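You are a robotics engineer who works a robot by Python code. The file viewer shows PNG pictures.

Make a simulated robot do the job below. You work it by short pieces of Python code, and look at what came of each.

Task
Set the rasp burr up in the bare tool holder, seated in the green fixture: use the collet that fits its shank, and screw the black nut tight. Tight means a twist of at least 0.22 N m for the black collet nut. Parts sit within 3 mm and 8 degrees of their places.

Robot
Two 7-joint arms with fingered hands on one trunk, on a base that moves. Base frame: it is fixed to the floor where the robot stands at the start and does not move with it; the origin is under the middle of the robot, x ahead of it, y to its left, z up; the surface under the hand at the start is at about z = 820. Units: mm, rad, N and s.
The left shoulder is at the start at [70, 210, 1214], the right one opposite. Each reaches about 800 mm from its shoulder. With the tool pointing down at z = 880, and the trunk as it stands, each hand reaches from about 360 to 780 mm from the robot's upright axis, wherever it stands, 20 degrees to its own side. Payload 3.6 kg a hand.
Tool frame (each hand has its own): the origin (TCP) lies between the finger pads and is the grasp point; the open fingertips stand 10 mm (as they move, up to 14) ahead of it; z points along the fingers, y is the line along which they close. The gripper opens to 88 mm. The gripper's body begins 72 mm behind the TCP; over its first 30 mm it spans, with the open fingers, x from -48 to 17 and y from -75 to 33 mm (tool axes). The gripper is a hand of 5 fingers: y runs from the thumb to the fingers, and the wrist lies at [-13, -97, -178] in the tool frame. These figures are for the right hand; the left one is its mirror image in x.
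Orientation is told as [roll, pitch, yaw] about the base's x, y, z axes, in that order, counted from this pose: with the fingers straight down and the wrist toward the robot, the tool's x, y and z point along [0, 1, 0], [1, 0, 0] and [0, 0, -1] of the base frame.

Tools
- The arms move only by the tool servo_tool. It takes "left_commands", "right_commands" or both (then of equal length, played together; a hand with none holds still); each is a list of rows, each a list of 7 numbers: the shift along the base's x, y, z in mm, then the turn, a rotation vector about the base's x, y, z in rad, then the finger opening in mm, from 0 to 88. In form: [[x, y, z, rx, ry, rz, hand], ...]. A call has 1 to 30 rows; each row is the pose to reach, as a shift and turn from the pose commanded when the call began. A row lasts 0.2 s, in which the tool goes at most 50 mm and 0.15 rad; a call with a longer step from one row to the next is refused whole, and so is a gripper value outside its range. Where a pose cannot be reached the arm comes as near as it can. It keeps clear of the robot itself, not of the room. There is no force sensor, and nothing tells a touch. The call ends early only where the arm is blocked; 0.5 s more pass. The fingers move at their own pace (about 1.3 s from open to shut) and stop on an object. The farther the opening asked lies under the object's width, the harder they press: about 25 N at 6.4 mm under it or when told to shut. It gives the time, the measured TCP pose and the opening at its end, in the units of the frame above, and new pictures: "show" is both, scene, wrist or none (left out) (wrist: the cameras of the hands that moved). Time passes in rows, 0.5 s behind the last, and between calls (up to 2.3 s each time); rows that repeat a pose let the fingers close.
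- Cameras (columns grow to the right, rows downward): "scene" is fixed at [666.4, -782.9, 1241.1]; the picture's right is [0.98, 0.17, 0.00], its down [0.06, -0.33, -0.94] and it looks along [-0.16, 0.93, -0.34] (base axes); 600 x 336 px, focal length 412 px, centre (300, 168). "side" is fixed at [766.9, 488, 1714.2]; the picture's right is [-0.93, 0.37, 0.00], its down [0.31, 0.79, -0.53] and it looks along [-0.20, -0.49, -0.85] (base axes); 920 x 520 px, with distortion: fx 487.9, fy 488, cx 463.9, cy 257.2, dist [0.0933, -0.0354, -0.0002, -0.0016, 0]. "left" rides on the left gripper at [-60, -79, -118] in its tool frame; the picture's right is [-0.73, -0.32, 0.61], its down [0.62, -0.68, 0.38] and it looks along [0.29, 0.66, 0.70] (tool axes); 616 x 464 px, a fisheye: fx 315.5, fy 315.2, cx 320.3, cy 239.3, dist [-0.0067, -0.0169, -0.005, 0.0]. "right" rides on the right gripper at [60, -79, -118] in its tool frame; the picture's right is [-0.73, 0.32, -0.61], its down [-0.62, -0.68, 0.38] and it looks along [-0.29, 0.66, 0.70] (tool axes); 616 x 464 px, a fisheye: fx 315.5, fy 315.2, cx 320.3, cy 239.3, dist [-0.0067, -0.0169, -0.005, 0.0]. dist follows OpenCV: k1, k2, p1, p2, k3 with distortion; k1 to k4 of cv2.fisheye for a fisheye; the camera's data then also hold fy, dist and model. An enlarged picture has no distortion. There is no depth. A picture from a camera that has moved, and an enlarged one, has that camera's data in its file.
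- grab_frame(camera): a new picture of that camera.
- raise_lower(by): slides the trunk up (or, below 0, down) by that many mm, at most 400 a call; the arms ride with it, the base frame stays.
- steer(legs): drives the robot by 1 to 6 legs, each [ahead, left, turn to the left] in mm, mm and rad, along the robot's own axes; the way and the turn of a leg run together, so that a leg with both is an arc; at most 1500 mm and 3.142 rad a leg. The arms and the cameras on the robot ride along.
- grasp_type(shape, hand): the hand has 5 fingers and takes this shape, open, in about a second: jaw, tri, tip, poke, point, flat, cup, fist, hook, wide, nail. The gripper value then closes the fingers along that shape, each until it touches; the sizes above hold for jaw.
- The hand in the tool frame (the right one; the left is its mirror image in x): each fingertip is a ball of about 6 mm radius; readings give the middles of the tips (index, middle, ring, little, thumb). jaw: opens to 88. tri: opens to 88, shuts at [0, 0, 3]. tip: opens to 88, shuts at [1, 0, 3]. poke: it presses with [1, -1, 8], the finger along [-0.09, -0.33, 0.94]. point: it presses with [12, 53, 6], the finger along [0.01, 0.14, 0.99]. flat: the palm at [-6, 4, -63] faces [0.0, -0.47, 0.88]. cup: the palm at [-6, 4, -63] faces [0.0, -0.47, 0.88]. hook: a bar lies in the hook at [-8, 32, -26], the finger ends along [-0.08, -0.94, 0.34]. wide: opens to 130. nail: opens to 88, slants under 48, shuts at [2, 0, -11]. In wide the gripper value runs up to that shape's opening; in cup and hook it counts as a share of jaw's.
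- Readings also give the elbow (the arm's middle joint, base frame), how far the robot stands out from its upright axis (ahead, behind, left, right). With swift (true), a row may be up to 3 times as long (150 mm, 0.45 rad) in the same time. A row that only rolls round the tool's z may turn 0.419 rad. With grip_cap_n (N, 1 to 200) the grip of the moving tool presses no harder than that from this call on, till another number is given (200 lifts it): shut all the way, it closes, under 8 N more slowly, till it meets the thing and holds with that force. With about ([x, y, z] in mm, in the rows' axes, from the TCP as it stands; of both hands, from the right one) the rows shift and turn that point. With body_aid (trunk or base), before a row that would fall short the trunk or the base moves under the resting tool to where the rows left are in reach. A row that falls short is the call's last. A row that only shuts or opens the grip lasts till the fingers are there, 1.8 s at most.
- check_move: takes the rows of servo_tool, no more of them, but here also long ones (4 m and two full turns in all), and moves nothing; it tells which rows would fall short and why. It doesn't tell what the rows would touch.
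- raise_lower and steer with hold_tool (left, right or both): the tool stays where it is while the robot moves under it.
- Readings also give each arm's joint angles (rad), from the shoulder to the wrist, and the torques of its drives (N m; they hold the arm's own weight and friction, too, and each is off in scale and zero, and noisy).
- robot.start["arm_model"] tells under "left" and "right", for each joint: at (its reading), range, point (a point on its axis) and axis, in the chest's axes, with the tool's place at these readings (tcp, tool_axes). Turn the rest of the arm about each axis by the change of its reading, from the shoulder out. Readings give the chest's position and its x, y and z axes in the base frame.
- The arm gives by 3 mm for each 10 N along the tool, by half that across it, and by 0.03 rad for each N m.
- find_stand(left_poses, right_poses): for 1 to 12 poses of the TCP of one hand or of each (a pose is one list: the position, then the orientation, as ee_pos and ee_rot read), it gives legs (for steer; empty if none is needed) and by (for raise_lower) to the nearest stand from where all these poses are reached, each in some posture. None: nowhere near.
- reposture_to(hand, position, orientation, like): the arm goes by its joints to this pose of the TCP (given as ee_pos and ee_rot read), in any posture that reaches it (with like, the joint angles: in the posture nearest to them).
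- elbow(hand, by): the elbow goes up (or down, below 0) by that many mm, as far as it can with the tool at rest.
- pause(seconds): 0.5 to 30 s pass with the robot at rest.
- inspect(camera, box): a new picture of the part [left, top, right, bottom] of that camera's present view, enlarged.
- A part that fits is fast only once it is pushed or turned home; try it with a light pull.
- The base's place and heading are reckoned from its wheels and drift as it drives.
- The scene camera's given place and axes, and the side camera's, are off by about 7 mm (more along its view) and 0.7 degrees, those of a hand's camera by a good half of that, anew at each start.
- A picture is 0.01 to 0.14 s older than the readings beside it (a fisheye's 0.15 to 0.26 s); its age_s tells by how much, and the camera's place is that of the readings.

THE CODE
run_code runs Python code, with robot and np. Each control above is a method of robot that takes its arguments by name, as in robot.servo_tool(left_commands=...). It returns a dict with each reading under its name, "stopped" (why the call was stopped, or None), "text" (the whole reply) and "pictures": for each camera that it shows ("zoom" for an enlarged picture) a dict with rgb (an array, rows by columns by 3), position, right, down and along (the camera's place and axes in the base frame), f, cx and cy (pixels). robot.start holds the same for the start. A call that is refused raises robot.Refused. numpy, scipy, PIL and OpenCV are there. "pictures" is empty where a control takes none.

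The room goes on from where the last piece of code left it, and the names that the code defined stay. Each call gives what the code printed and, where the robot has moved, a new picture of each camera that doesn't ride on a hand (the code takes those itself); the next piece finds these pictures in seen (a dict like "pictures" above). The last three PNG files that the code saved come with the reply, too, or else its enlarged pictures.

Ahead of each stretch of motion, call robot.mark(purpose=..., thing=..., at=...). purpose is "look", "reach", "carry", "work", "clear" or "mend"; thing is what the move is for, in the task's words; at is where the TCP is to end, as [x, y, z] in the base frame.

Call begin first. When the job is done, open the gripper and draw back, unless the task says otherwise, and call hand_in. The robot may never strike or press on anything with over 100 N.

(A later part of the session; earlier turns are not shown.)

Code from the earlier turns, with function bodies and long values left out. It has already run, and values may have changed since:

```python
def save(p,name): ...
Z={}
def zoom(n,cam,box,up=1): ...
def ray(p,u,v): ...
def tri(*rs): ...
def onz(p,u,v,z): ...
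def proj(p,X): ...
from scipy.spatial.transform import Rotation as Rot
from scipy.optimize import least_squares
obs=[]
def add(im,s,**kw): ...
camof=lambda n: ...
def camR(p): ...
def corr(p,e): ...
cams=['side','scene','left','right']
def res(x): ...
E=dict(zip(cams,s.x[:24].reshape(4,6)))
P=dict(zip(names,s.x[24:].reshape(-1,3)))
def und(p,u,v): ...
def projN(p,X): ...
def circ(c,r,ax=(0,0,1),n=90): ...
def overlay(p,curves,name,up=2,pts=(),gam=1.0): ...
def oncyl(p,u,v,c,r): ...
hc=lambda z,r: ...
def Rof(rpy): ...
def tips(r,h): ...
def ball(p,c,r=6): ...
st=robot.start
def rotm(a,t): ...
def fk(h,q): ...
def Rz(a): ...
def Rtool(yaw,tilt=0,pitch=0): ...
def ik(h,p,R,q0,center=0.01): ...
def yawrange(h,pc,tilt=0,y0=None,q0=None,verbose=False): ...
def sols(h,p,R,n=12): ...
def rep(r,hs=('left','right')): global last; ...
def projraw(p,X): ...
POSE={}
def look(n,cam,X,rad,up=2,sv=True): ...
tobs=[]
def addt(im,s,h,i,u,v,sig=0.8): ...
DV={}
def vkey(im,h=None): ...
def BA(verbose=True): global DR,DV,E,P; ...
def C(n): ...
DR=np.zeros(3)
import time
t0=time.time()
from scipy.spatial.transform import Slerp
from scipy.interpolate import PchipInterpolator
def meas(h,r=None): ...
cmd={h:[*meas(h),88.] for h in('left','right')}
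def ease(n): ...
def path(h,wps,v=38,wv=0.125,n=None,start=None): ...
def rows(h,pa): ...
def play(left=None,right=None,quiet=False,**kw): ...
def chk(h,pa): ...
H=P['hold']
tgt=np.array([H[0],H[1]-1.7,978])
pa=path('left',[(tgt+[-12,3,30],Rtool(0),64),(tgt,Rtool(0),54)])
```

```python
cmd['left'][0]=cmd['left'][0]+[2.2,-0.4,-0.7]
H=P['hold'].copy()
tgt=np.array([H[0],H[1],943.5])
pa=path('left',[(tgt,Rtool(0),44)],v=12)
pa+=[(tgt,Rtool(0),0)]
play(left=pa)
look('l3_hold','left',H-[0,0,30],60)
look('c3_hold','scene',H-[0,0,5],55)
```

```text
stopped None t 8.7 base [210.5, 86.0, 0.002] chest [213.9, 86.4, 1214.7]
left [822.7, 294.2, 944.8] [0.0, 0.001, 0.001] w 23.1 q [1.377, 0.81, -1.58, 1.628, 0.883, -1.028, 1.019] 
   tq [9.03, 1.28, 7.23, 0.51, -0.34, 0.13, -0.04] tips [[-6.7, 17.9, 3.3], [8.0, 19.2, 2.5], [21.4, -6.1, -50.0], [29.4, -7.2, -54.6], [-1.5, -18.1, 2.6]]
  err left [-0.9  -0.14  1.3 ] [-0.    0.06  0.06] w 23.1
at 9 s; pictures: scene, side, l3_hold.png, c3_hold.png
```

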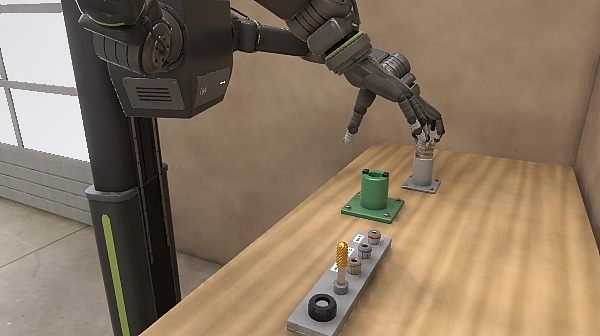

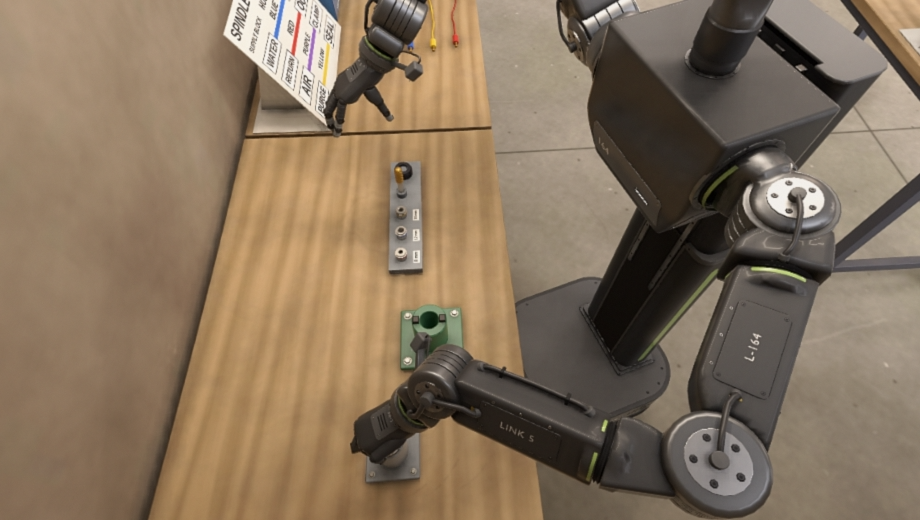

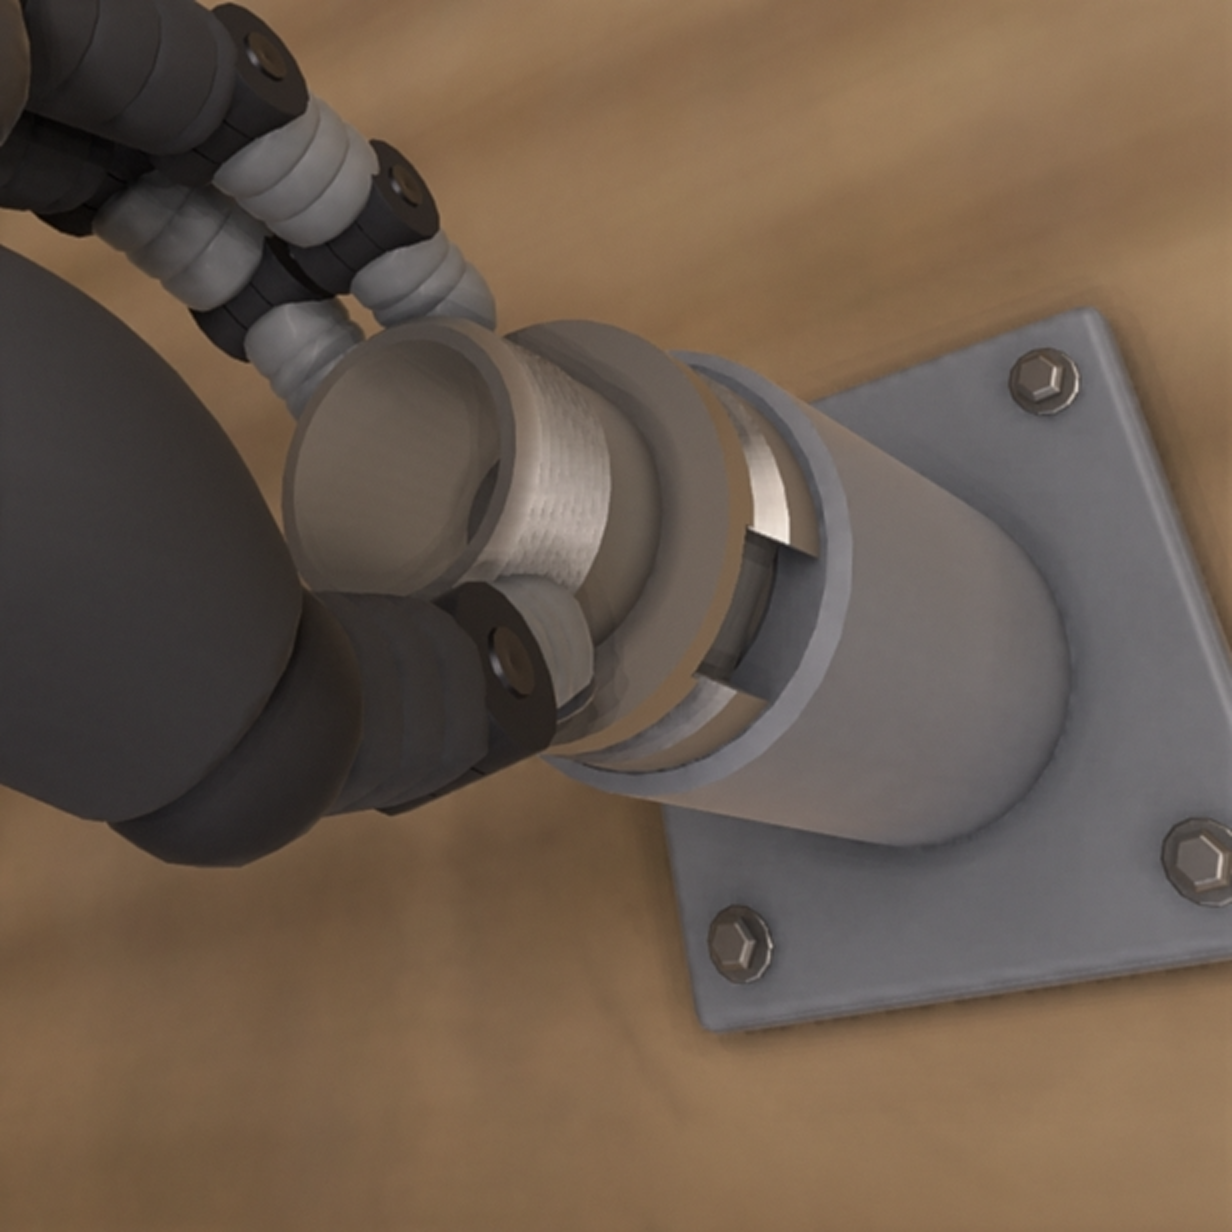

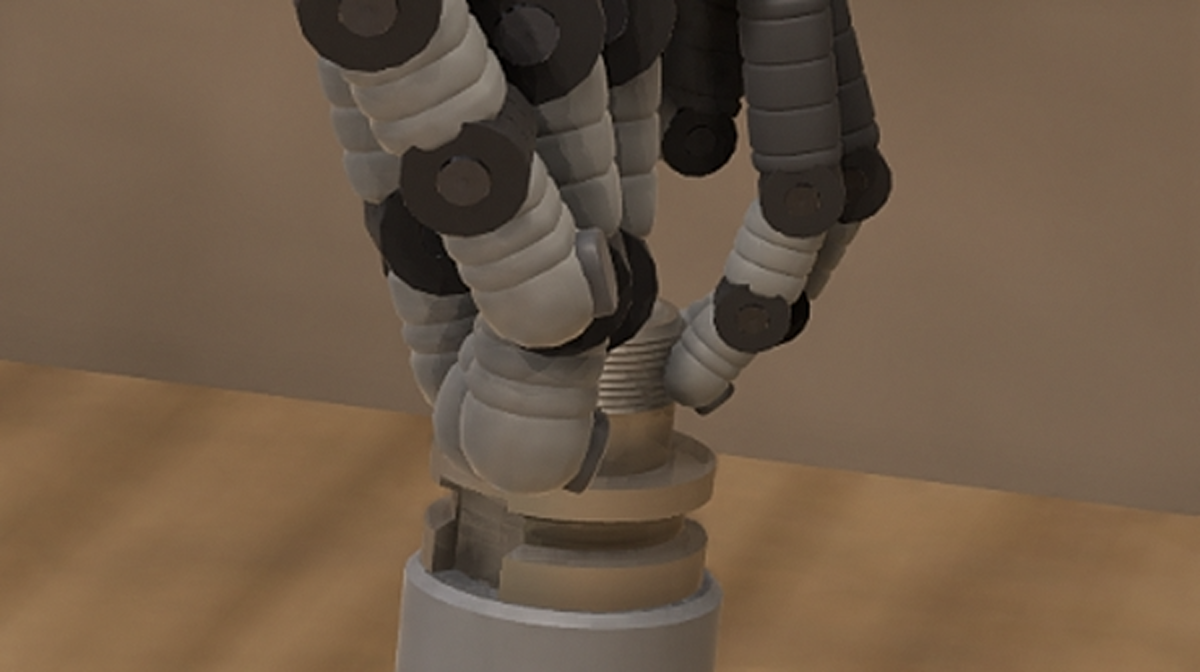

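```python
robot.mark(purpose='carry',thing='bare tool holder',at=[695,125,948])
pa=path('left',[(cmd['left'][0]+[0,0,92],Rtool(0),0)],v=20)
play(left=pa)
look('l4_hold','left',H+[0,0,92-45],75)
look('c4_hold','scene',H+[0,0,92-60],95)
```

```text
stopped None t 10.5 base [210.5, 86.0, 0.002] chest [214.4, 85.6, 1214.4]
left [821.9, 294.2, 1035.1] [0.0, 0.001, 0.001] w 20.7 q [1.532, 0.836, -1.515, 1.682, 1.042, -1.185, 0.937] 
   tq [10.35, -0.01, 9.05, 0.38, -0.58, 0.58, 0.05] tips [[-7.2, 17.6, 3.1], [7.2, 18.5, 3.2], [21.1, -3.3, -54.9], [30.2, -4.9, -59.5], [0.0, -18.2, 2.2]]
  err left [-1.7  -0.14 -0.4 ] [-0.    0.06  0.06] w 20.7
at 11 s; pictures: scene, side, l4_hold.png, c4_hold.png
```

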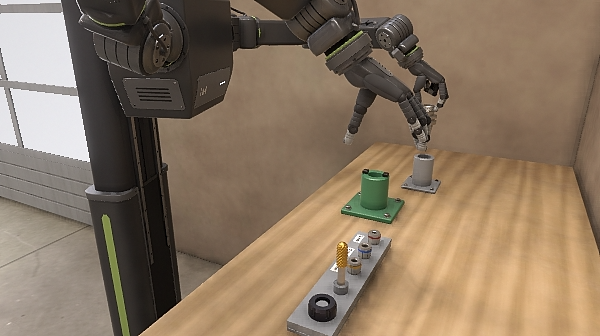

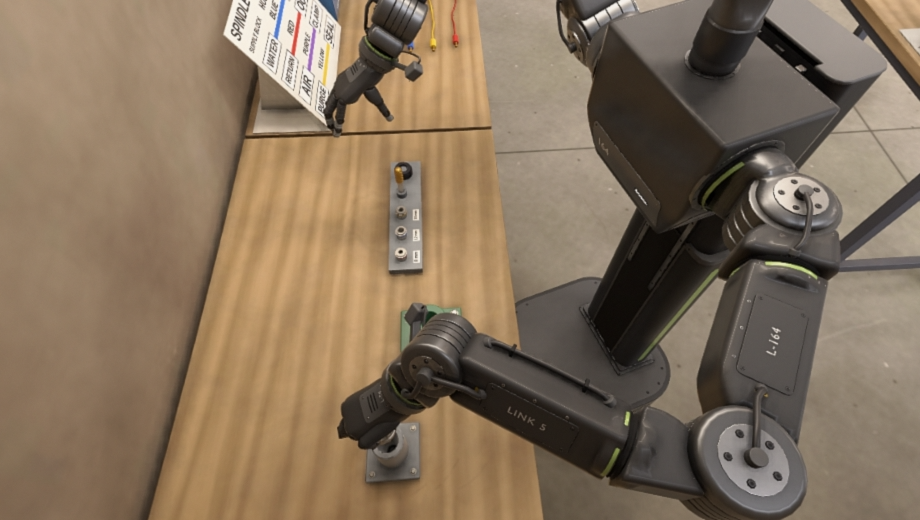

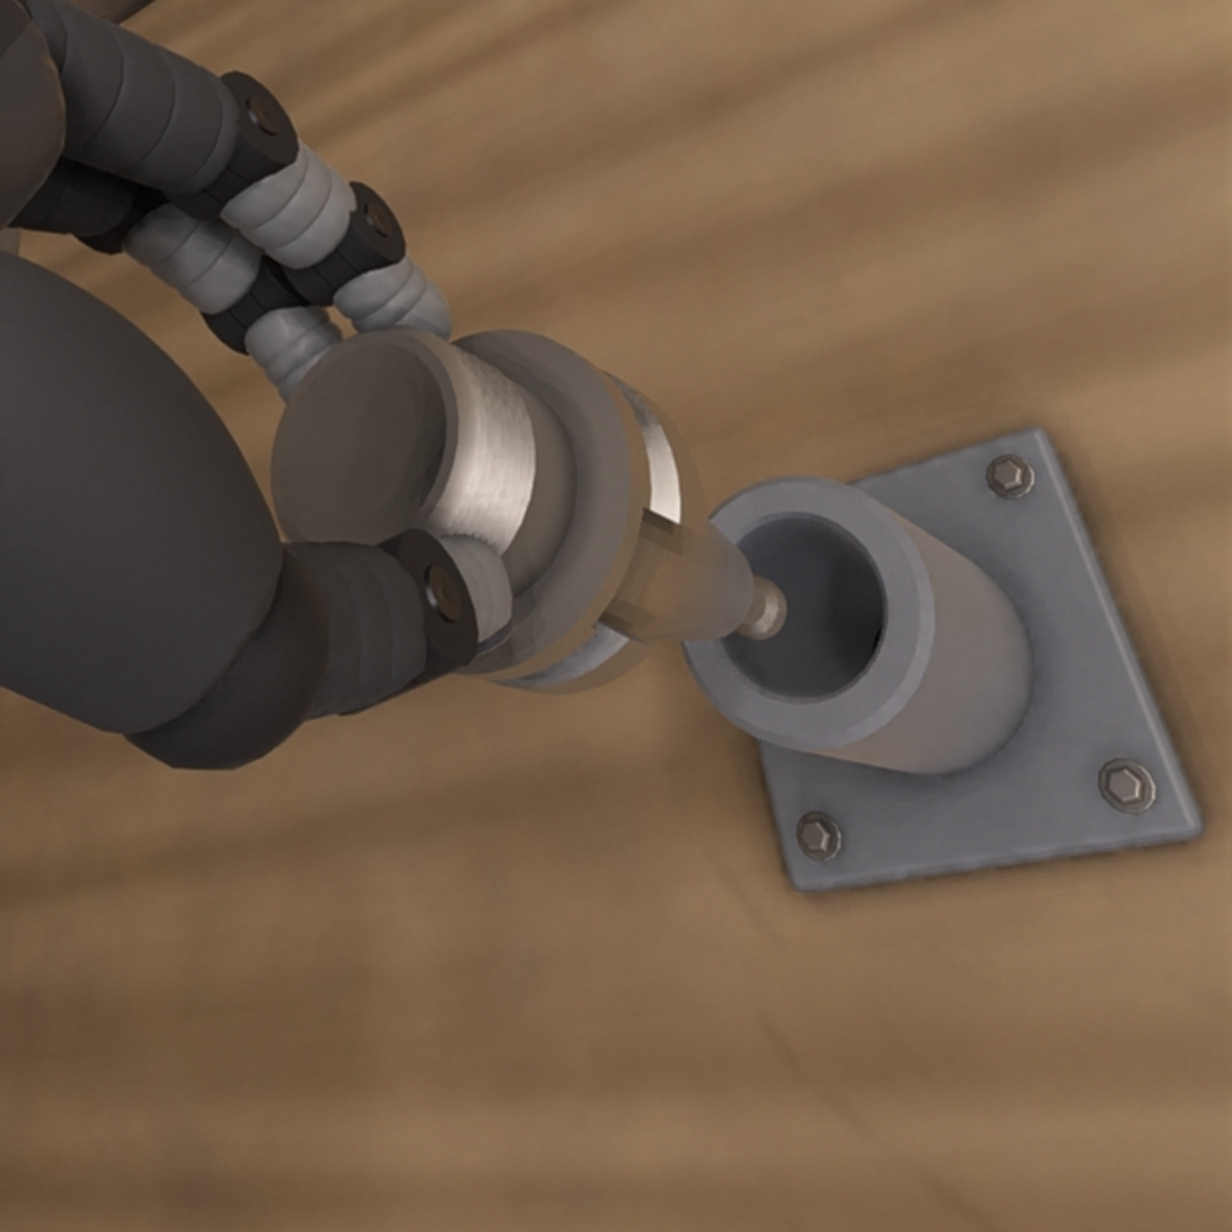

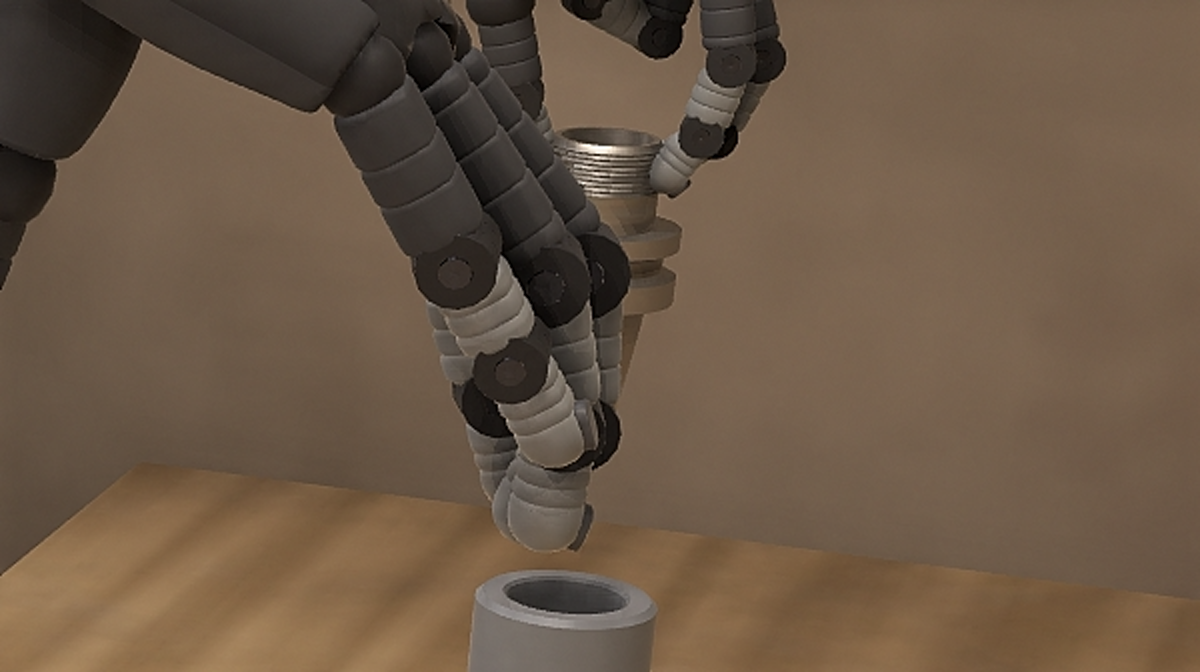

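```python
F=P['fix'].copy();yawH=np.radians(-54.9)
cmd['left'][0]=cmd['left'][0]+[-1,0,0]
tgt=np.array([F[0],F[1],1034])
mid=(cmd['left'][0]+tgt)/2+[0,0,14]
pa=path('left',[(mid,Rtool(yawH/2),0),(tgt,Rtool(yawH),0)],v=30,wv=0.11)
chk('left',pa)
play(left=pa)
look('l5','left',F+[0,0,55],85)
look('c5','scene',F+[0,0,60],85)
look('s5','side',F+[0,0,40],85,up=1)
```

```text
every row is in reach
left fingertips at the last pose, as now bent (base frame): [[697.0, 107.0, 1032.0], [711.0, 114.0, 1032.0], [709.0, 141.0, 1090.0], [716.0, 147.0, 1094.0], [684.0, 140.0, 1033.0]]
stopped None t 13.4 base [210.5, 86.0, 0.002] chest [214.0, 84.6, 1217.3]
left [695.6, 126.3, 1035.8] [0.002, -0.005, -0.955] w 20.8 q [1.503, 0.738, -1.499, 1.995, 1.318, -0.995, 0.356] 
   tq [8.79, -0.22, 9.24, 0.86, -0.16, 0.96, 0.02] tips [[-7.2, 17.6, 3.1], [7.6, 17.9, 2.8], [20.6, -3.4, -55.4], [30.2, -4.9, -59.5], [-0.8, -18.0, 2.1]]
  err left [0.62 1.32 1.8 ] [-0.17 -0.26  0.18] w 20.8
at 13 s; pictures: scene, side, l5.png, c5.png, s5.png
```

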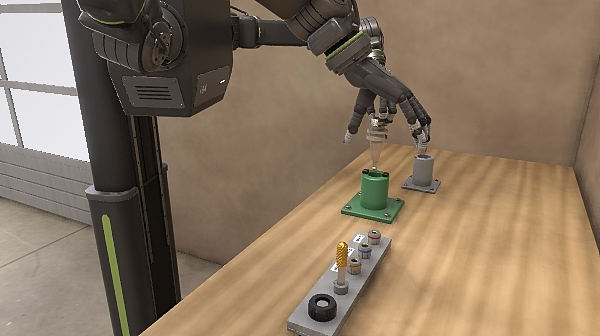

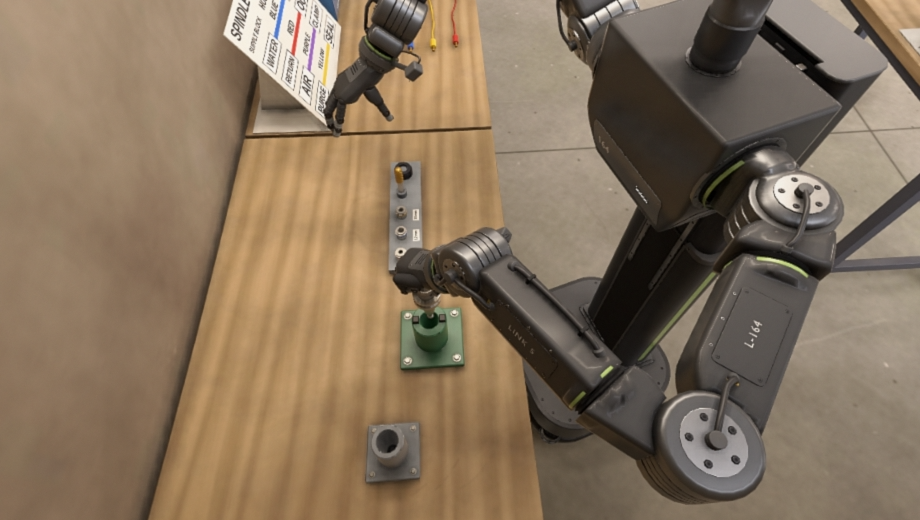

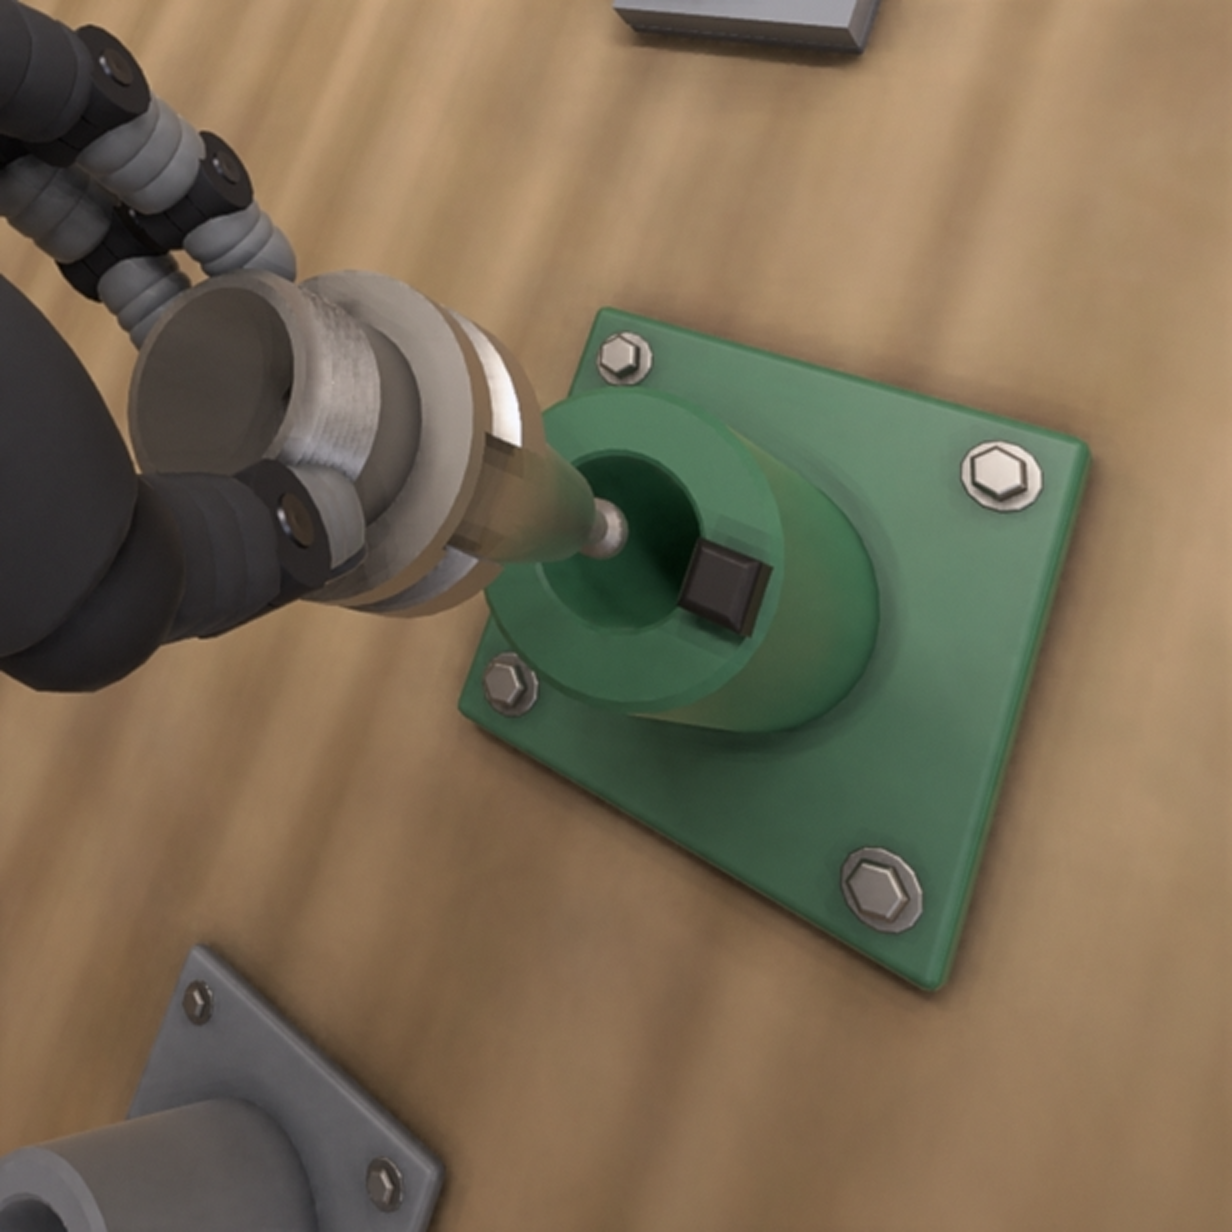

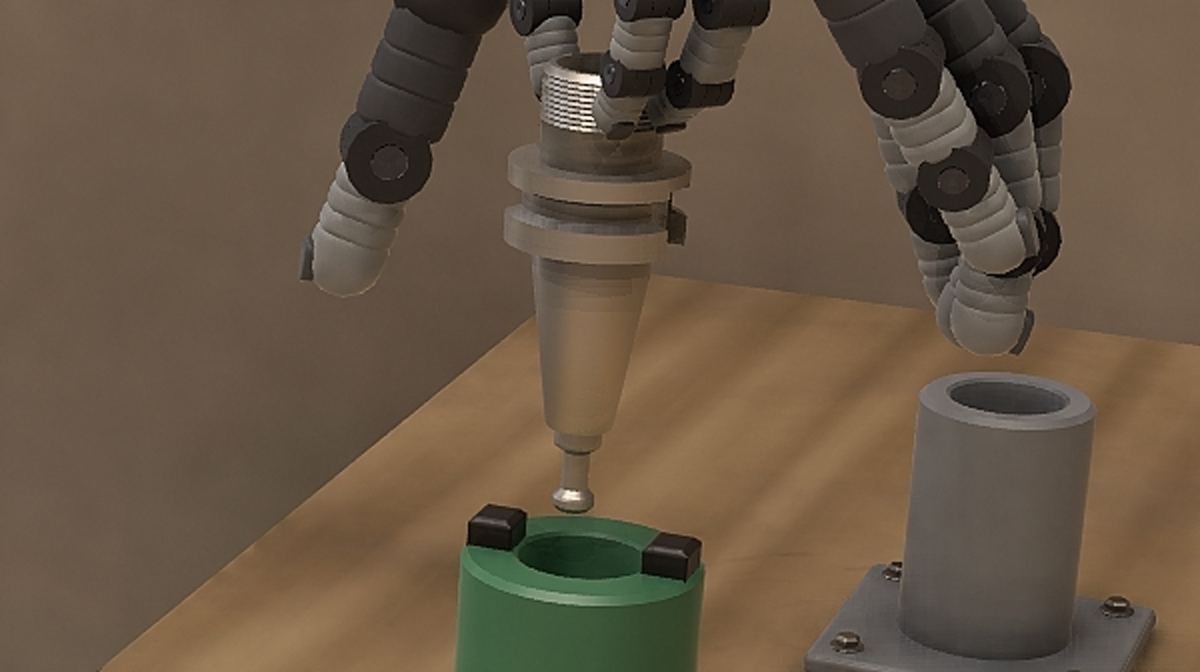

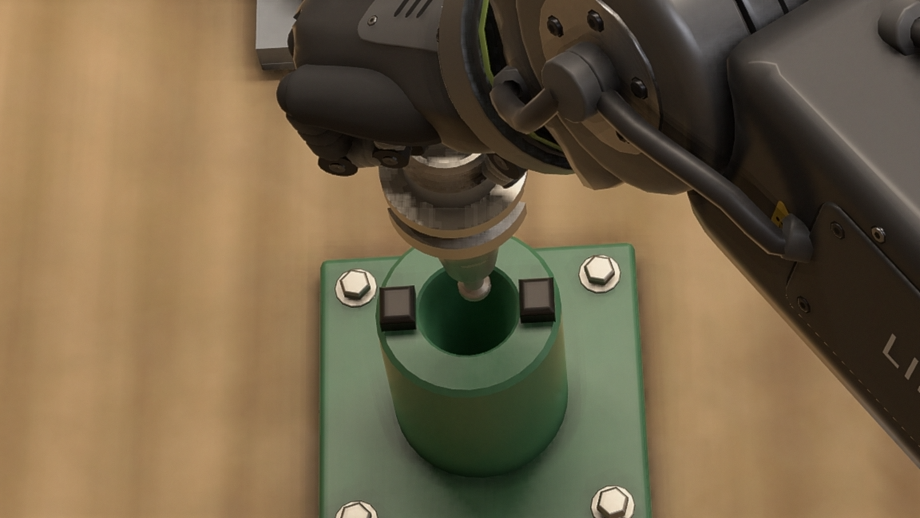

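```python
add('l5',2,b1=(619,355),b2=(998,471),b4=(876,890),b3=(505,683),keyN=(722,585),h3=(197,1000),h1=(382,1183))
add('l4_hold',2,h3=(1006,474),h1=(1124,785),h4=(815,835))
add('l3_hold',2,h3=(1039,377),h4=(734,945),h1=(1200,860))
BA()
def T(*a):
    return tri(*[ray(C(n),(u+.5)/s-.5,(v+.5)/s-.5) for n,s,u,v in a])
stud,e=T(('l5',2,603,528),('c5',2,573,498),('s5',1,474,286));print('stud',stud,e)
top,e=T(('l5',2,213,386),('c5',2,603,68));print('top',top,e)
F=P['fix'].copy();print('F',F)
ax=(top-stud)/np.linalg.norm(top-stud);print(ax)
def holder_curves(top,ax,ang):
    cv=[circ(top-ax*d,r,ax) for d,r in[(0,13),(14,16),(24.5,23),(38.5,23),(45.5,23),(95,8.8)]]
    a=np.cross([0,1,0],ax);a/=np.linalg.norm(a);b=np.cross(ax,a)
    for s in(0,180):
        for d in(-20.5,20.5):
            t=np.radians(ang+s+d);cv.append(np.array([top-ax*z+23*(a*np.cos(t)+b*np.sin(t)) for z in np.linspace(28,45.5,12)]))
    return cv
cv=holder_curves(top,ax,-17.8)
overlay(C('l5'),cv,'o1.png');overlay(C('c5'),cv,'o2.png')
```

```text
side [-0.13  1.19 -3.82] [-0.31 -0.38 -0.15] sd [1.86 1.71 1.51]
scene [ 5.45 -4.5   1.56] [-0.15  0.43  0.24] sd [1.54 1.22 2.19]
left [ 2.08 -1.35 -3.26] [0.04 0.07 0.65] sd [0.54 0.53 0.67]
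right [-2.43 -0.04 -5.41] [ 0.12 -0.24  0.08] sd [0.76 0.63 0.93]
drift [0.34 0.38] 0.11895455851819592
('left', 0.0) [-0.08  0.07 -0.84] [ 0.03 -0.22 -0.1 ]
('left', 2.6) [0.51 0.16 0.14] [ 0.07 -0.19  0.02]
('left', 6.0) [ 0.46 -0.04  0.28] [-0.02  0.04 -0.06]
('left', 8.7) [-0.44 -0.34 -0.12] [-0.03  0.05 -0.03]
('left', 10.5) [-0.09  0.13  0.11] [ 0.05  0.03 -0.01]
('left', 13.4) [-0.57 -0.13  0.07] [0.04 0.13 0.22]
('right', 0.0) [ 0.08 -0.06  0.02] [0.03 0.06 0.03]
('right', 2.6) [ 0.05  0.12 -0.11] [ 0.01 -0.09 -0.01]
hold [824.44 294.27 949.04] [0.64 0.58 0.77]
fix [695.83 124.98 907.35] [0.52 0.5  0.74]
keyF [718.73 118.01 915.1 ] [0.54 0.52 0.72]
keyN [673.3  132.79 915.11] [0.51 0.5  0.72]
c12 [ 679.25 -115.49  859.36] [0.67 0.61 0.77]
tip [ 643.74 -224.57  925.42] [0.74 0.74 0.68]
nut [ 621.02 -282.47  857.54] [0.85 0.85 0.81]
rackA [731.02 -42.98 837.03] [0.66 0.57 0.81]
rms 0.18839322029597694 [(('s_rack', 'c10'), array([-0.74, -0.14])), (('s_fix', 'keyN'), array([ 0.18, -0.56])), (('l_hold', 'h3'), array([0.2 , 0.56])), (('l_fix', 'keyN'), array([-0.01, -0.7 ])), (('l1_fix', 'b4'), array([0.66, 0.02]))]
tips [('l_th', 0, array([ 0.8, -1.4])), ('l_th', 1, array([-0.5, -0.2])), ('l_th', 2, array([-0.5, -1.5])), ('l_th', 4, array([1., 0.])), ('r_th', 0, array([ 0.2, -0.4])), ('r_th', 1, array([-0.8,  1. ])), ('r_th', 2, array([-0.2, -0.3])), ('r_th', 4, array([-0. ,  0.8])), ('c_rh', 4, array([0.3, 0. ])), ('c_rh', 2, array([ 0.5, -0. ])), ('c_rh', 4, array([-0., -0.])), ('s_rh', 4, array([-0.4,  0.6])), ('s_rh', 0, array([-0.6, -0.8])), ('l2_hold', 0, array([-0.2, -0.2])), ('l2_hold', 1, array([0.3, 1.3]))]
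stud [692.85 125.48 923.09] [0.1, 0.1, 0.1]
top [ 694.45  126.55 1038.92] [1.2, 1.2]
F [695.83 124.98 907.35]
[0.01 0.01 1.  ]
at 13 s; pictures: o1.png, o2.png
```

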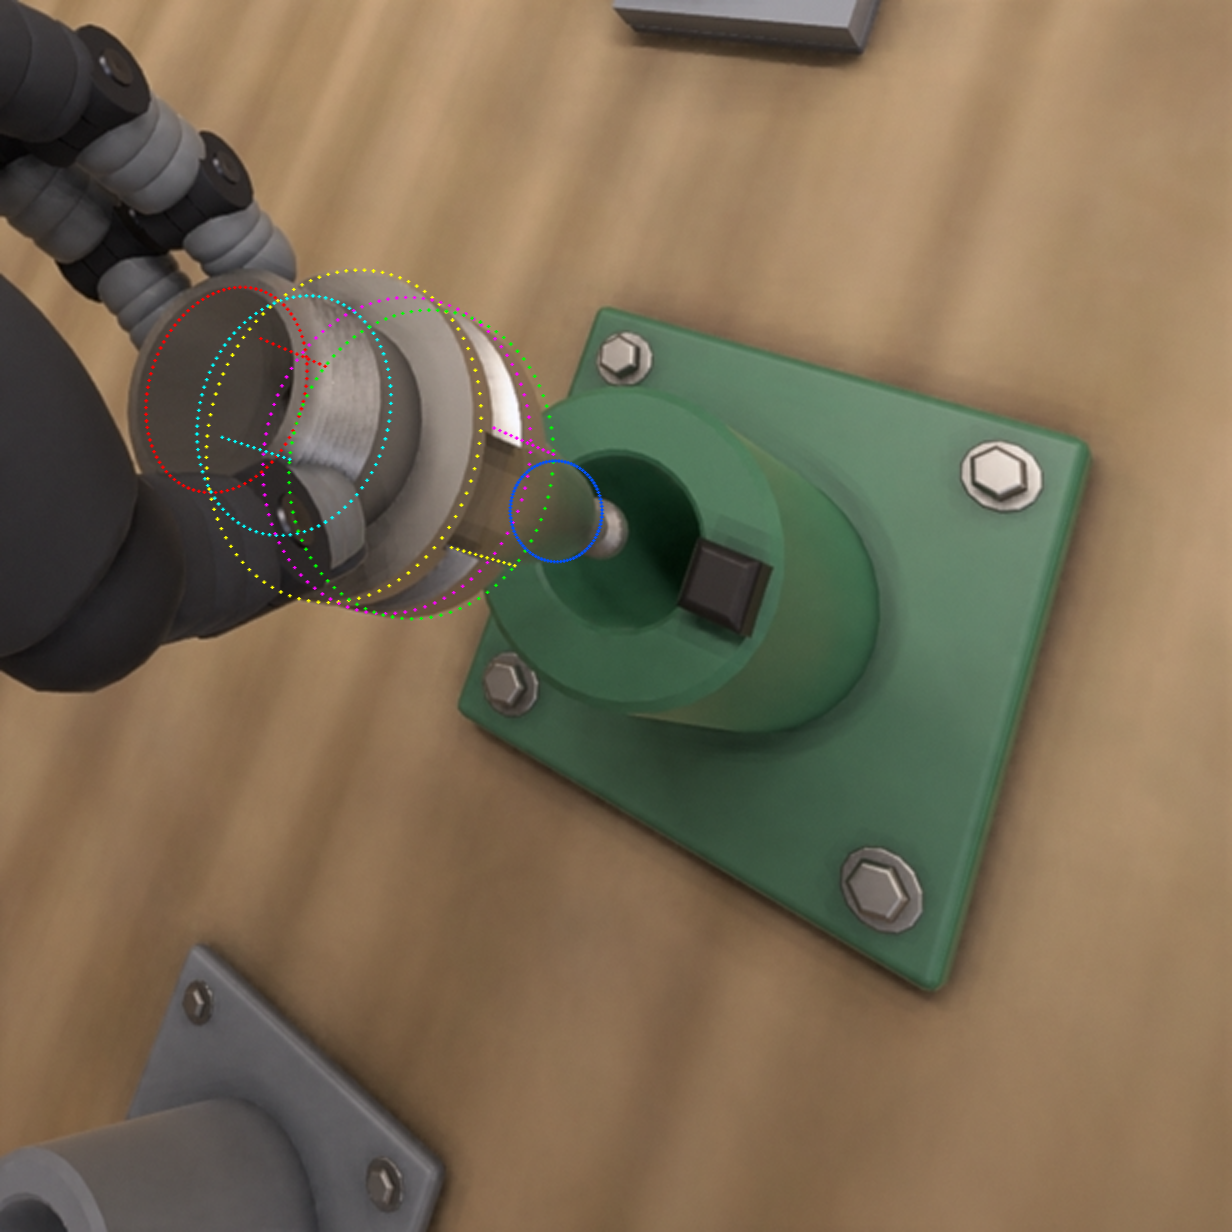

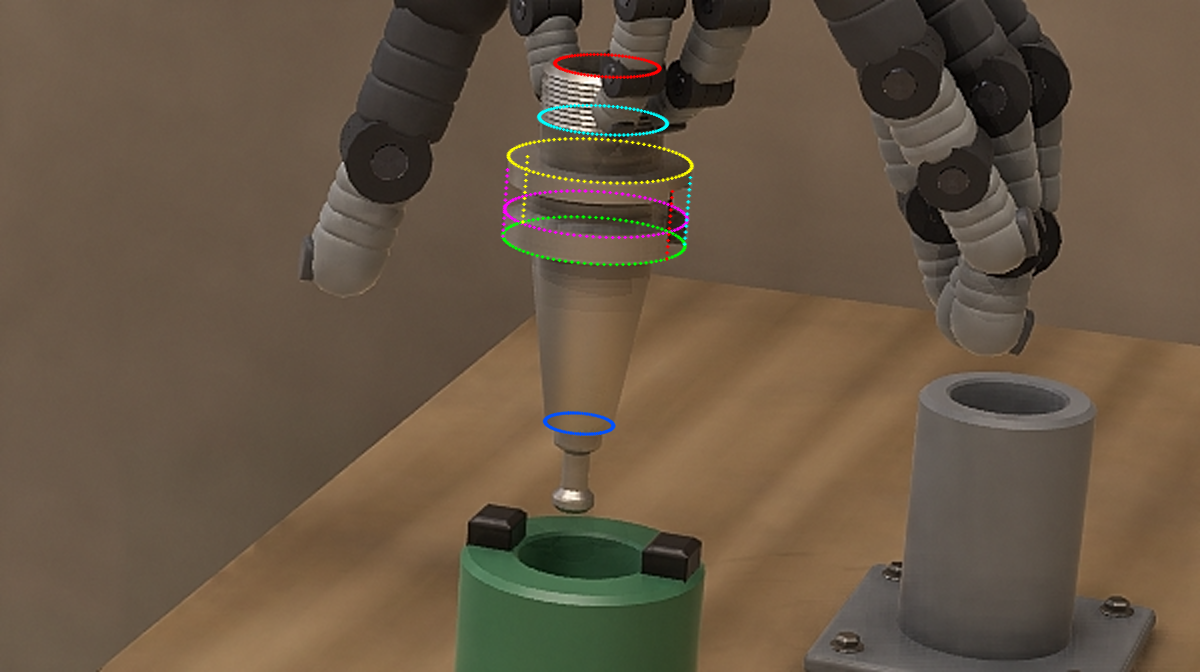

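```python
Rc=Rot.from_rotvec([0.007,-0.012,0]).as_matrix()@cmd['left'][1]
p0=cmd['left'][0]
pa=path('left',[(p0+[1.2,-1.4,-20],Rc,0),(p0+[1.4,-1.6,-77],Rc,0)],v=15)
play(left=pa)
look('l6','left',F+[0,0,15],60)
look('c6','scene',F+[0,0,25],50)
look('s6','side',F+[0,0,10],50,up=1)
```

```text
stopped None t 15.2 base [210.6, 86.0, 0.002] chest [213.5, 84.8, 1211.4]
left [694.0, 124.6, 958.9] [0.009, -0.001, -0.955] w 20.8 q [1.396, 0.716, -1.599, 1.96, 1.15, -0.881, 0.389] 
   tq [8.81, -0.49, 8.69, 1.48, -0.29, 0.97, 0.07] tips [[-7.2, 17.6, 3.1], [7.6, 17.9, 2.8], [20.6, -3.4, -55.4], [30.2, -4.9, -59.5], [-0.8, -18.0, 2.1]]
  err left [-2.38  1.22  1.9 ] [-0.15  0.23  0.18] w 20.8
at 15 s; pictures: scene, side, l6.png, c6.png, s6.png
```

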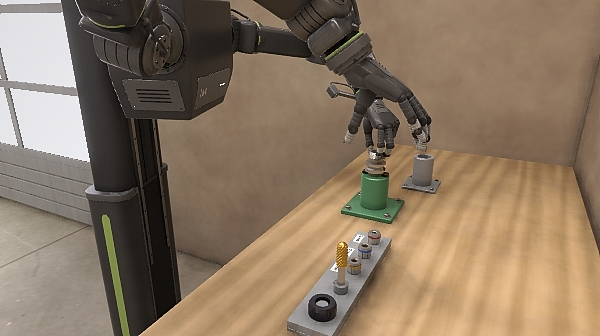

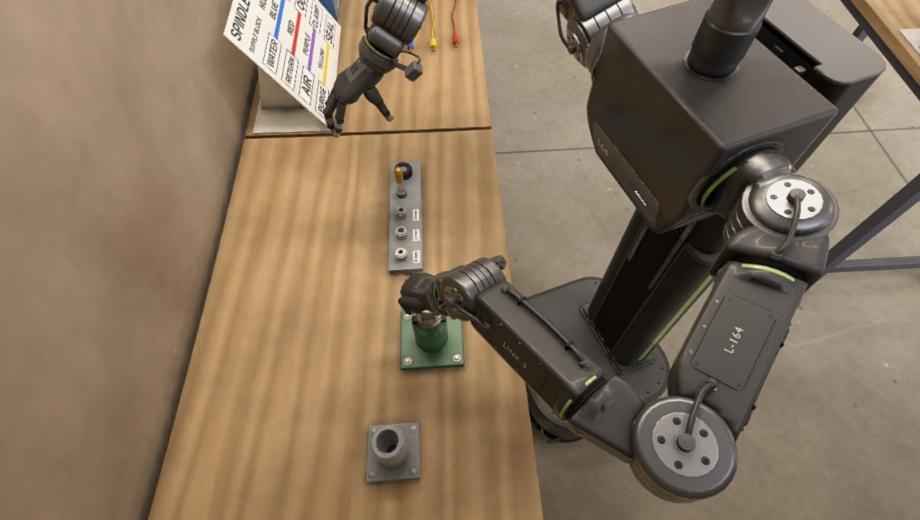

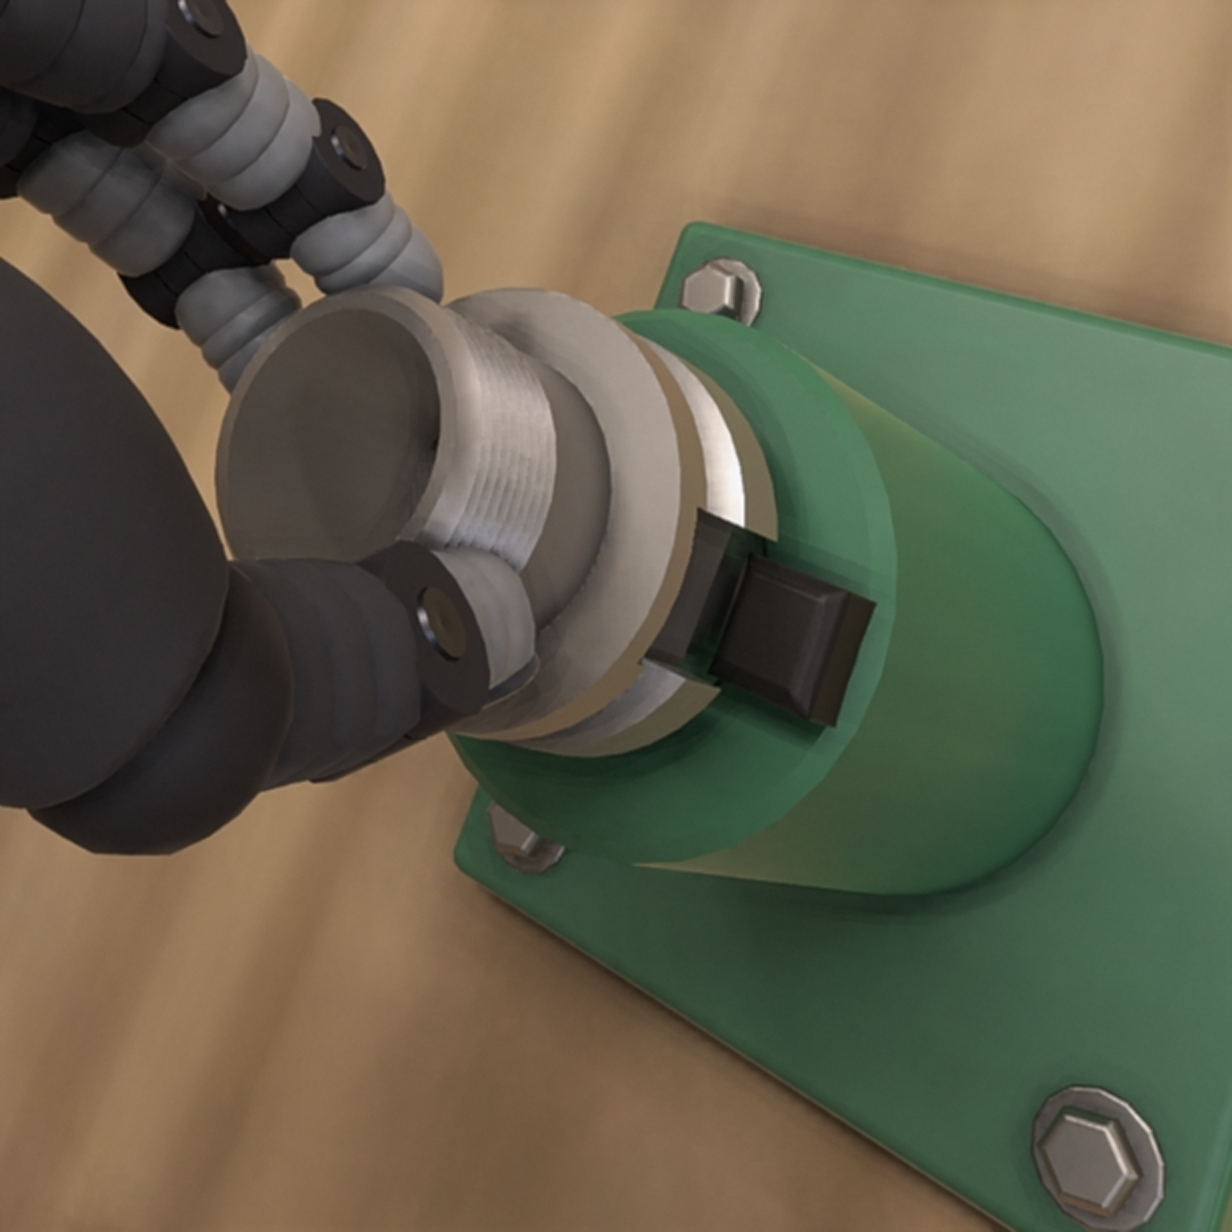

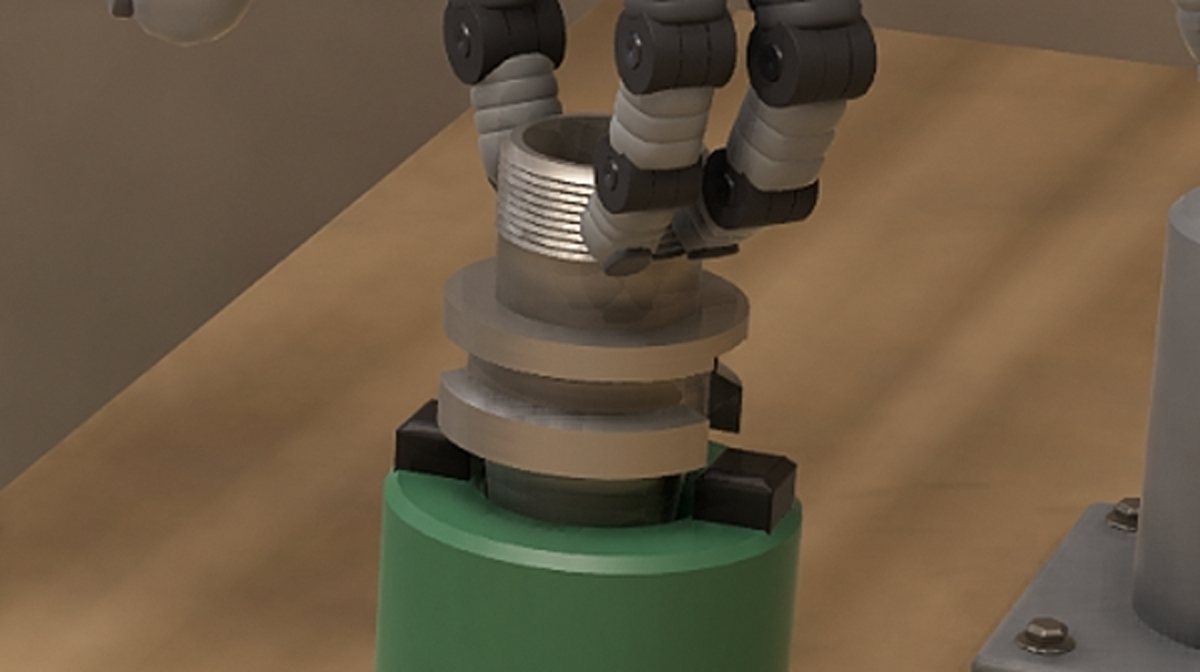

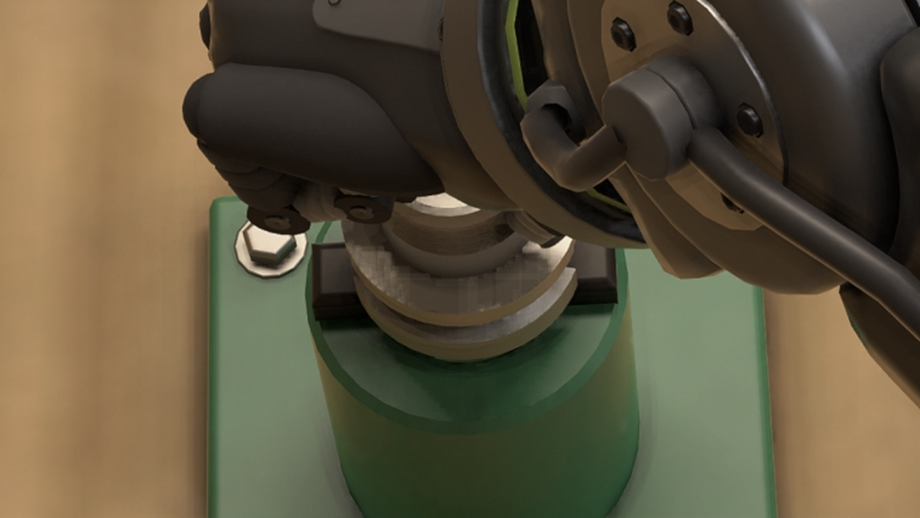

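```python
p0=cmd['left'][0]
pa=path('left',[(p0+[1.0,-0.3,-11.5],Rc,0)],v=4)
play(left=pa)
look('l7','left',F+[0,0,15],60)
look('c7','scene',F+[0,0,25],50)
```

```text
stopped None t 16.3 base [210.6, 86.0, 0.002] chest [213.9, 84.5, 1210.9]
left [696.3, 125.1, 948.8] [0.011, -0.001, -0.955] w 20.7 q [1.375, 0.71, -1.606, 1.943, 1.131, -0.864, 0.384] 
   tq [7.56, -1.33, 7.27, 1.49, 0.05, 0.99, 0.02] tips [[-7.2, 17.6, 3.1], [7.6, 17.9, 2.8], [20.6, -3.4, -55.4], [30.2, -4.9, -59.5], [-0.8, -18.0, 2.1]]
  err left [-1.08  2.02  3.3 ] [-0.09  0.14  0.18] w 20.7
at 16 s; pictures: scene, side, l7.png, c7.png
```

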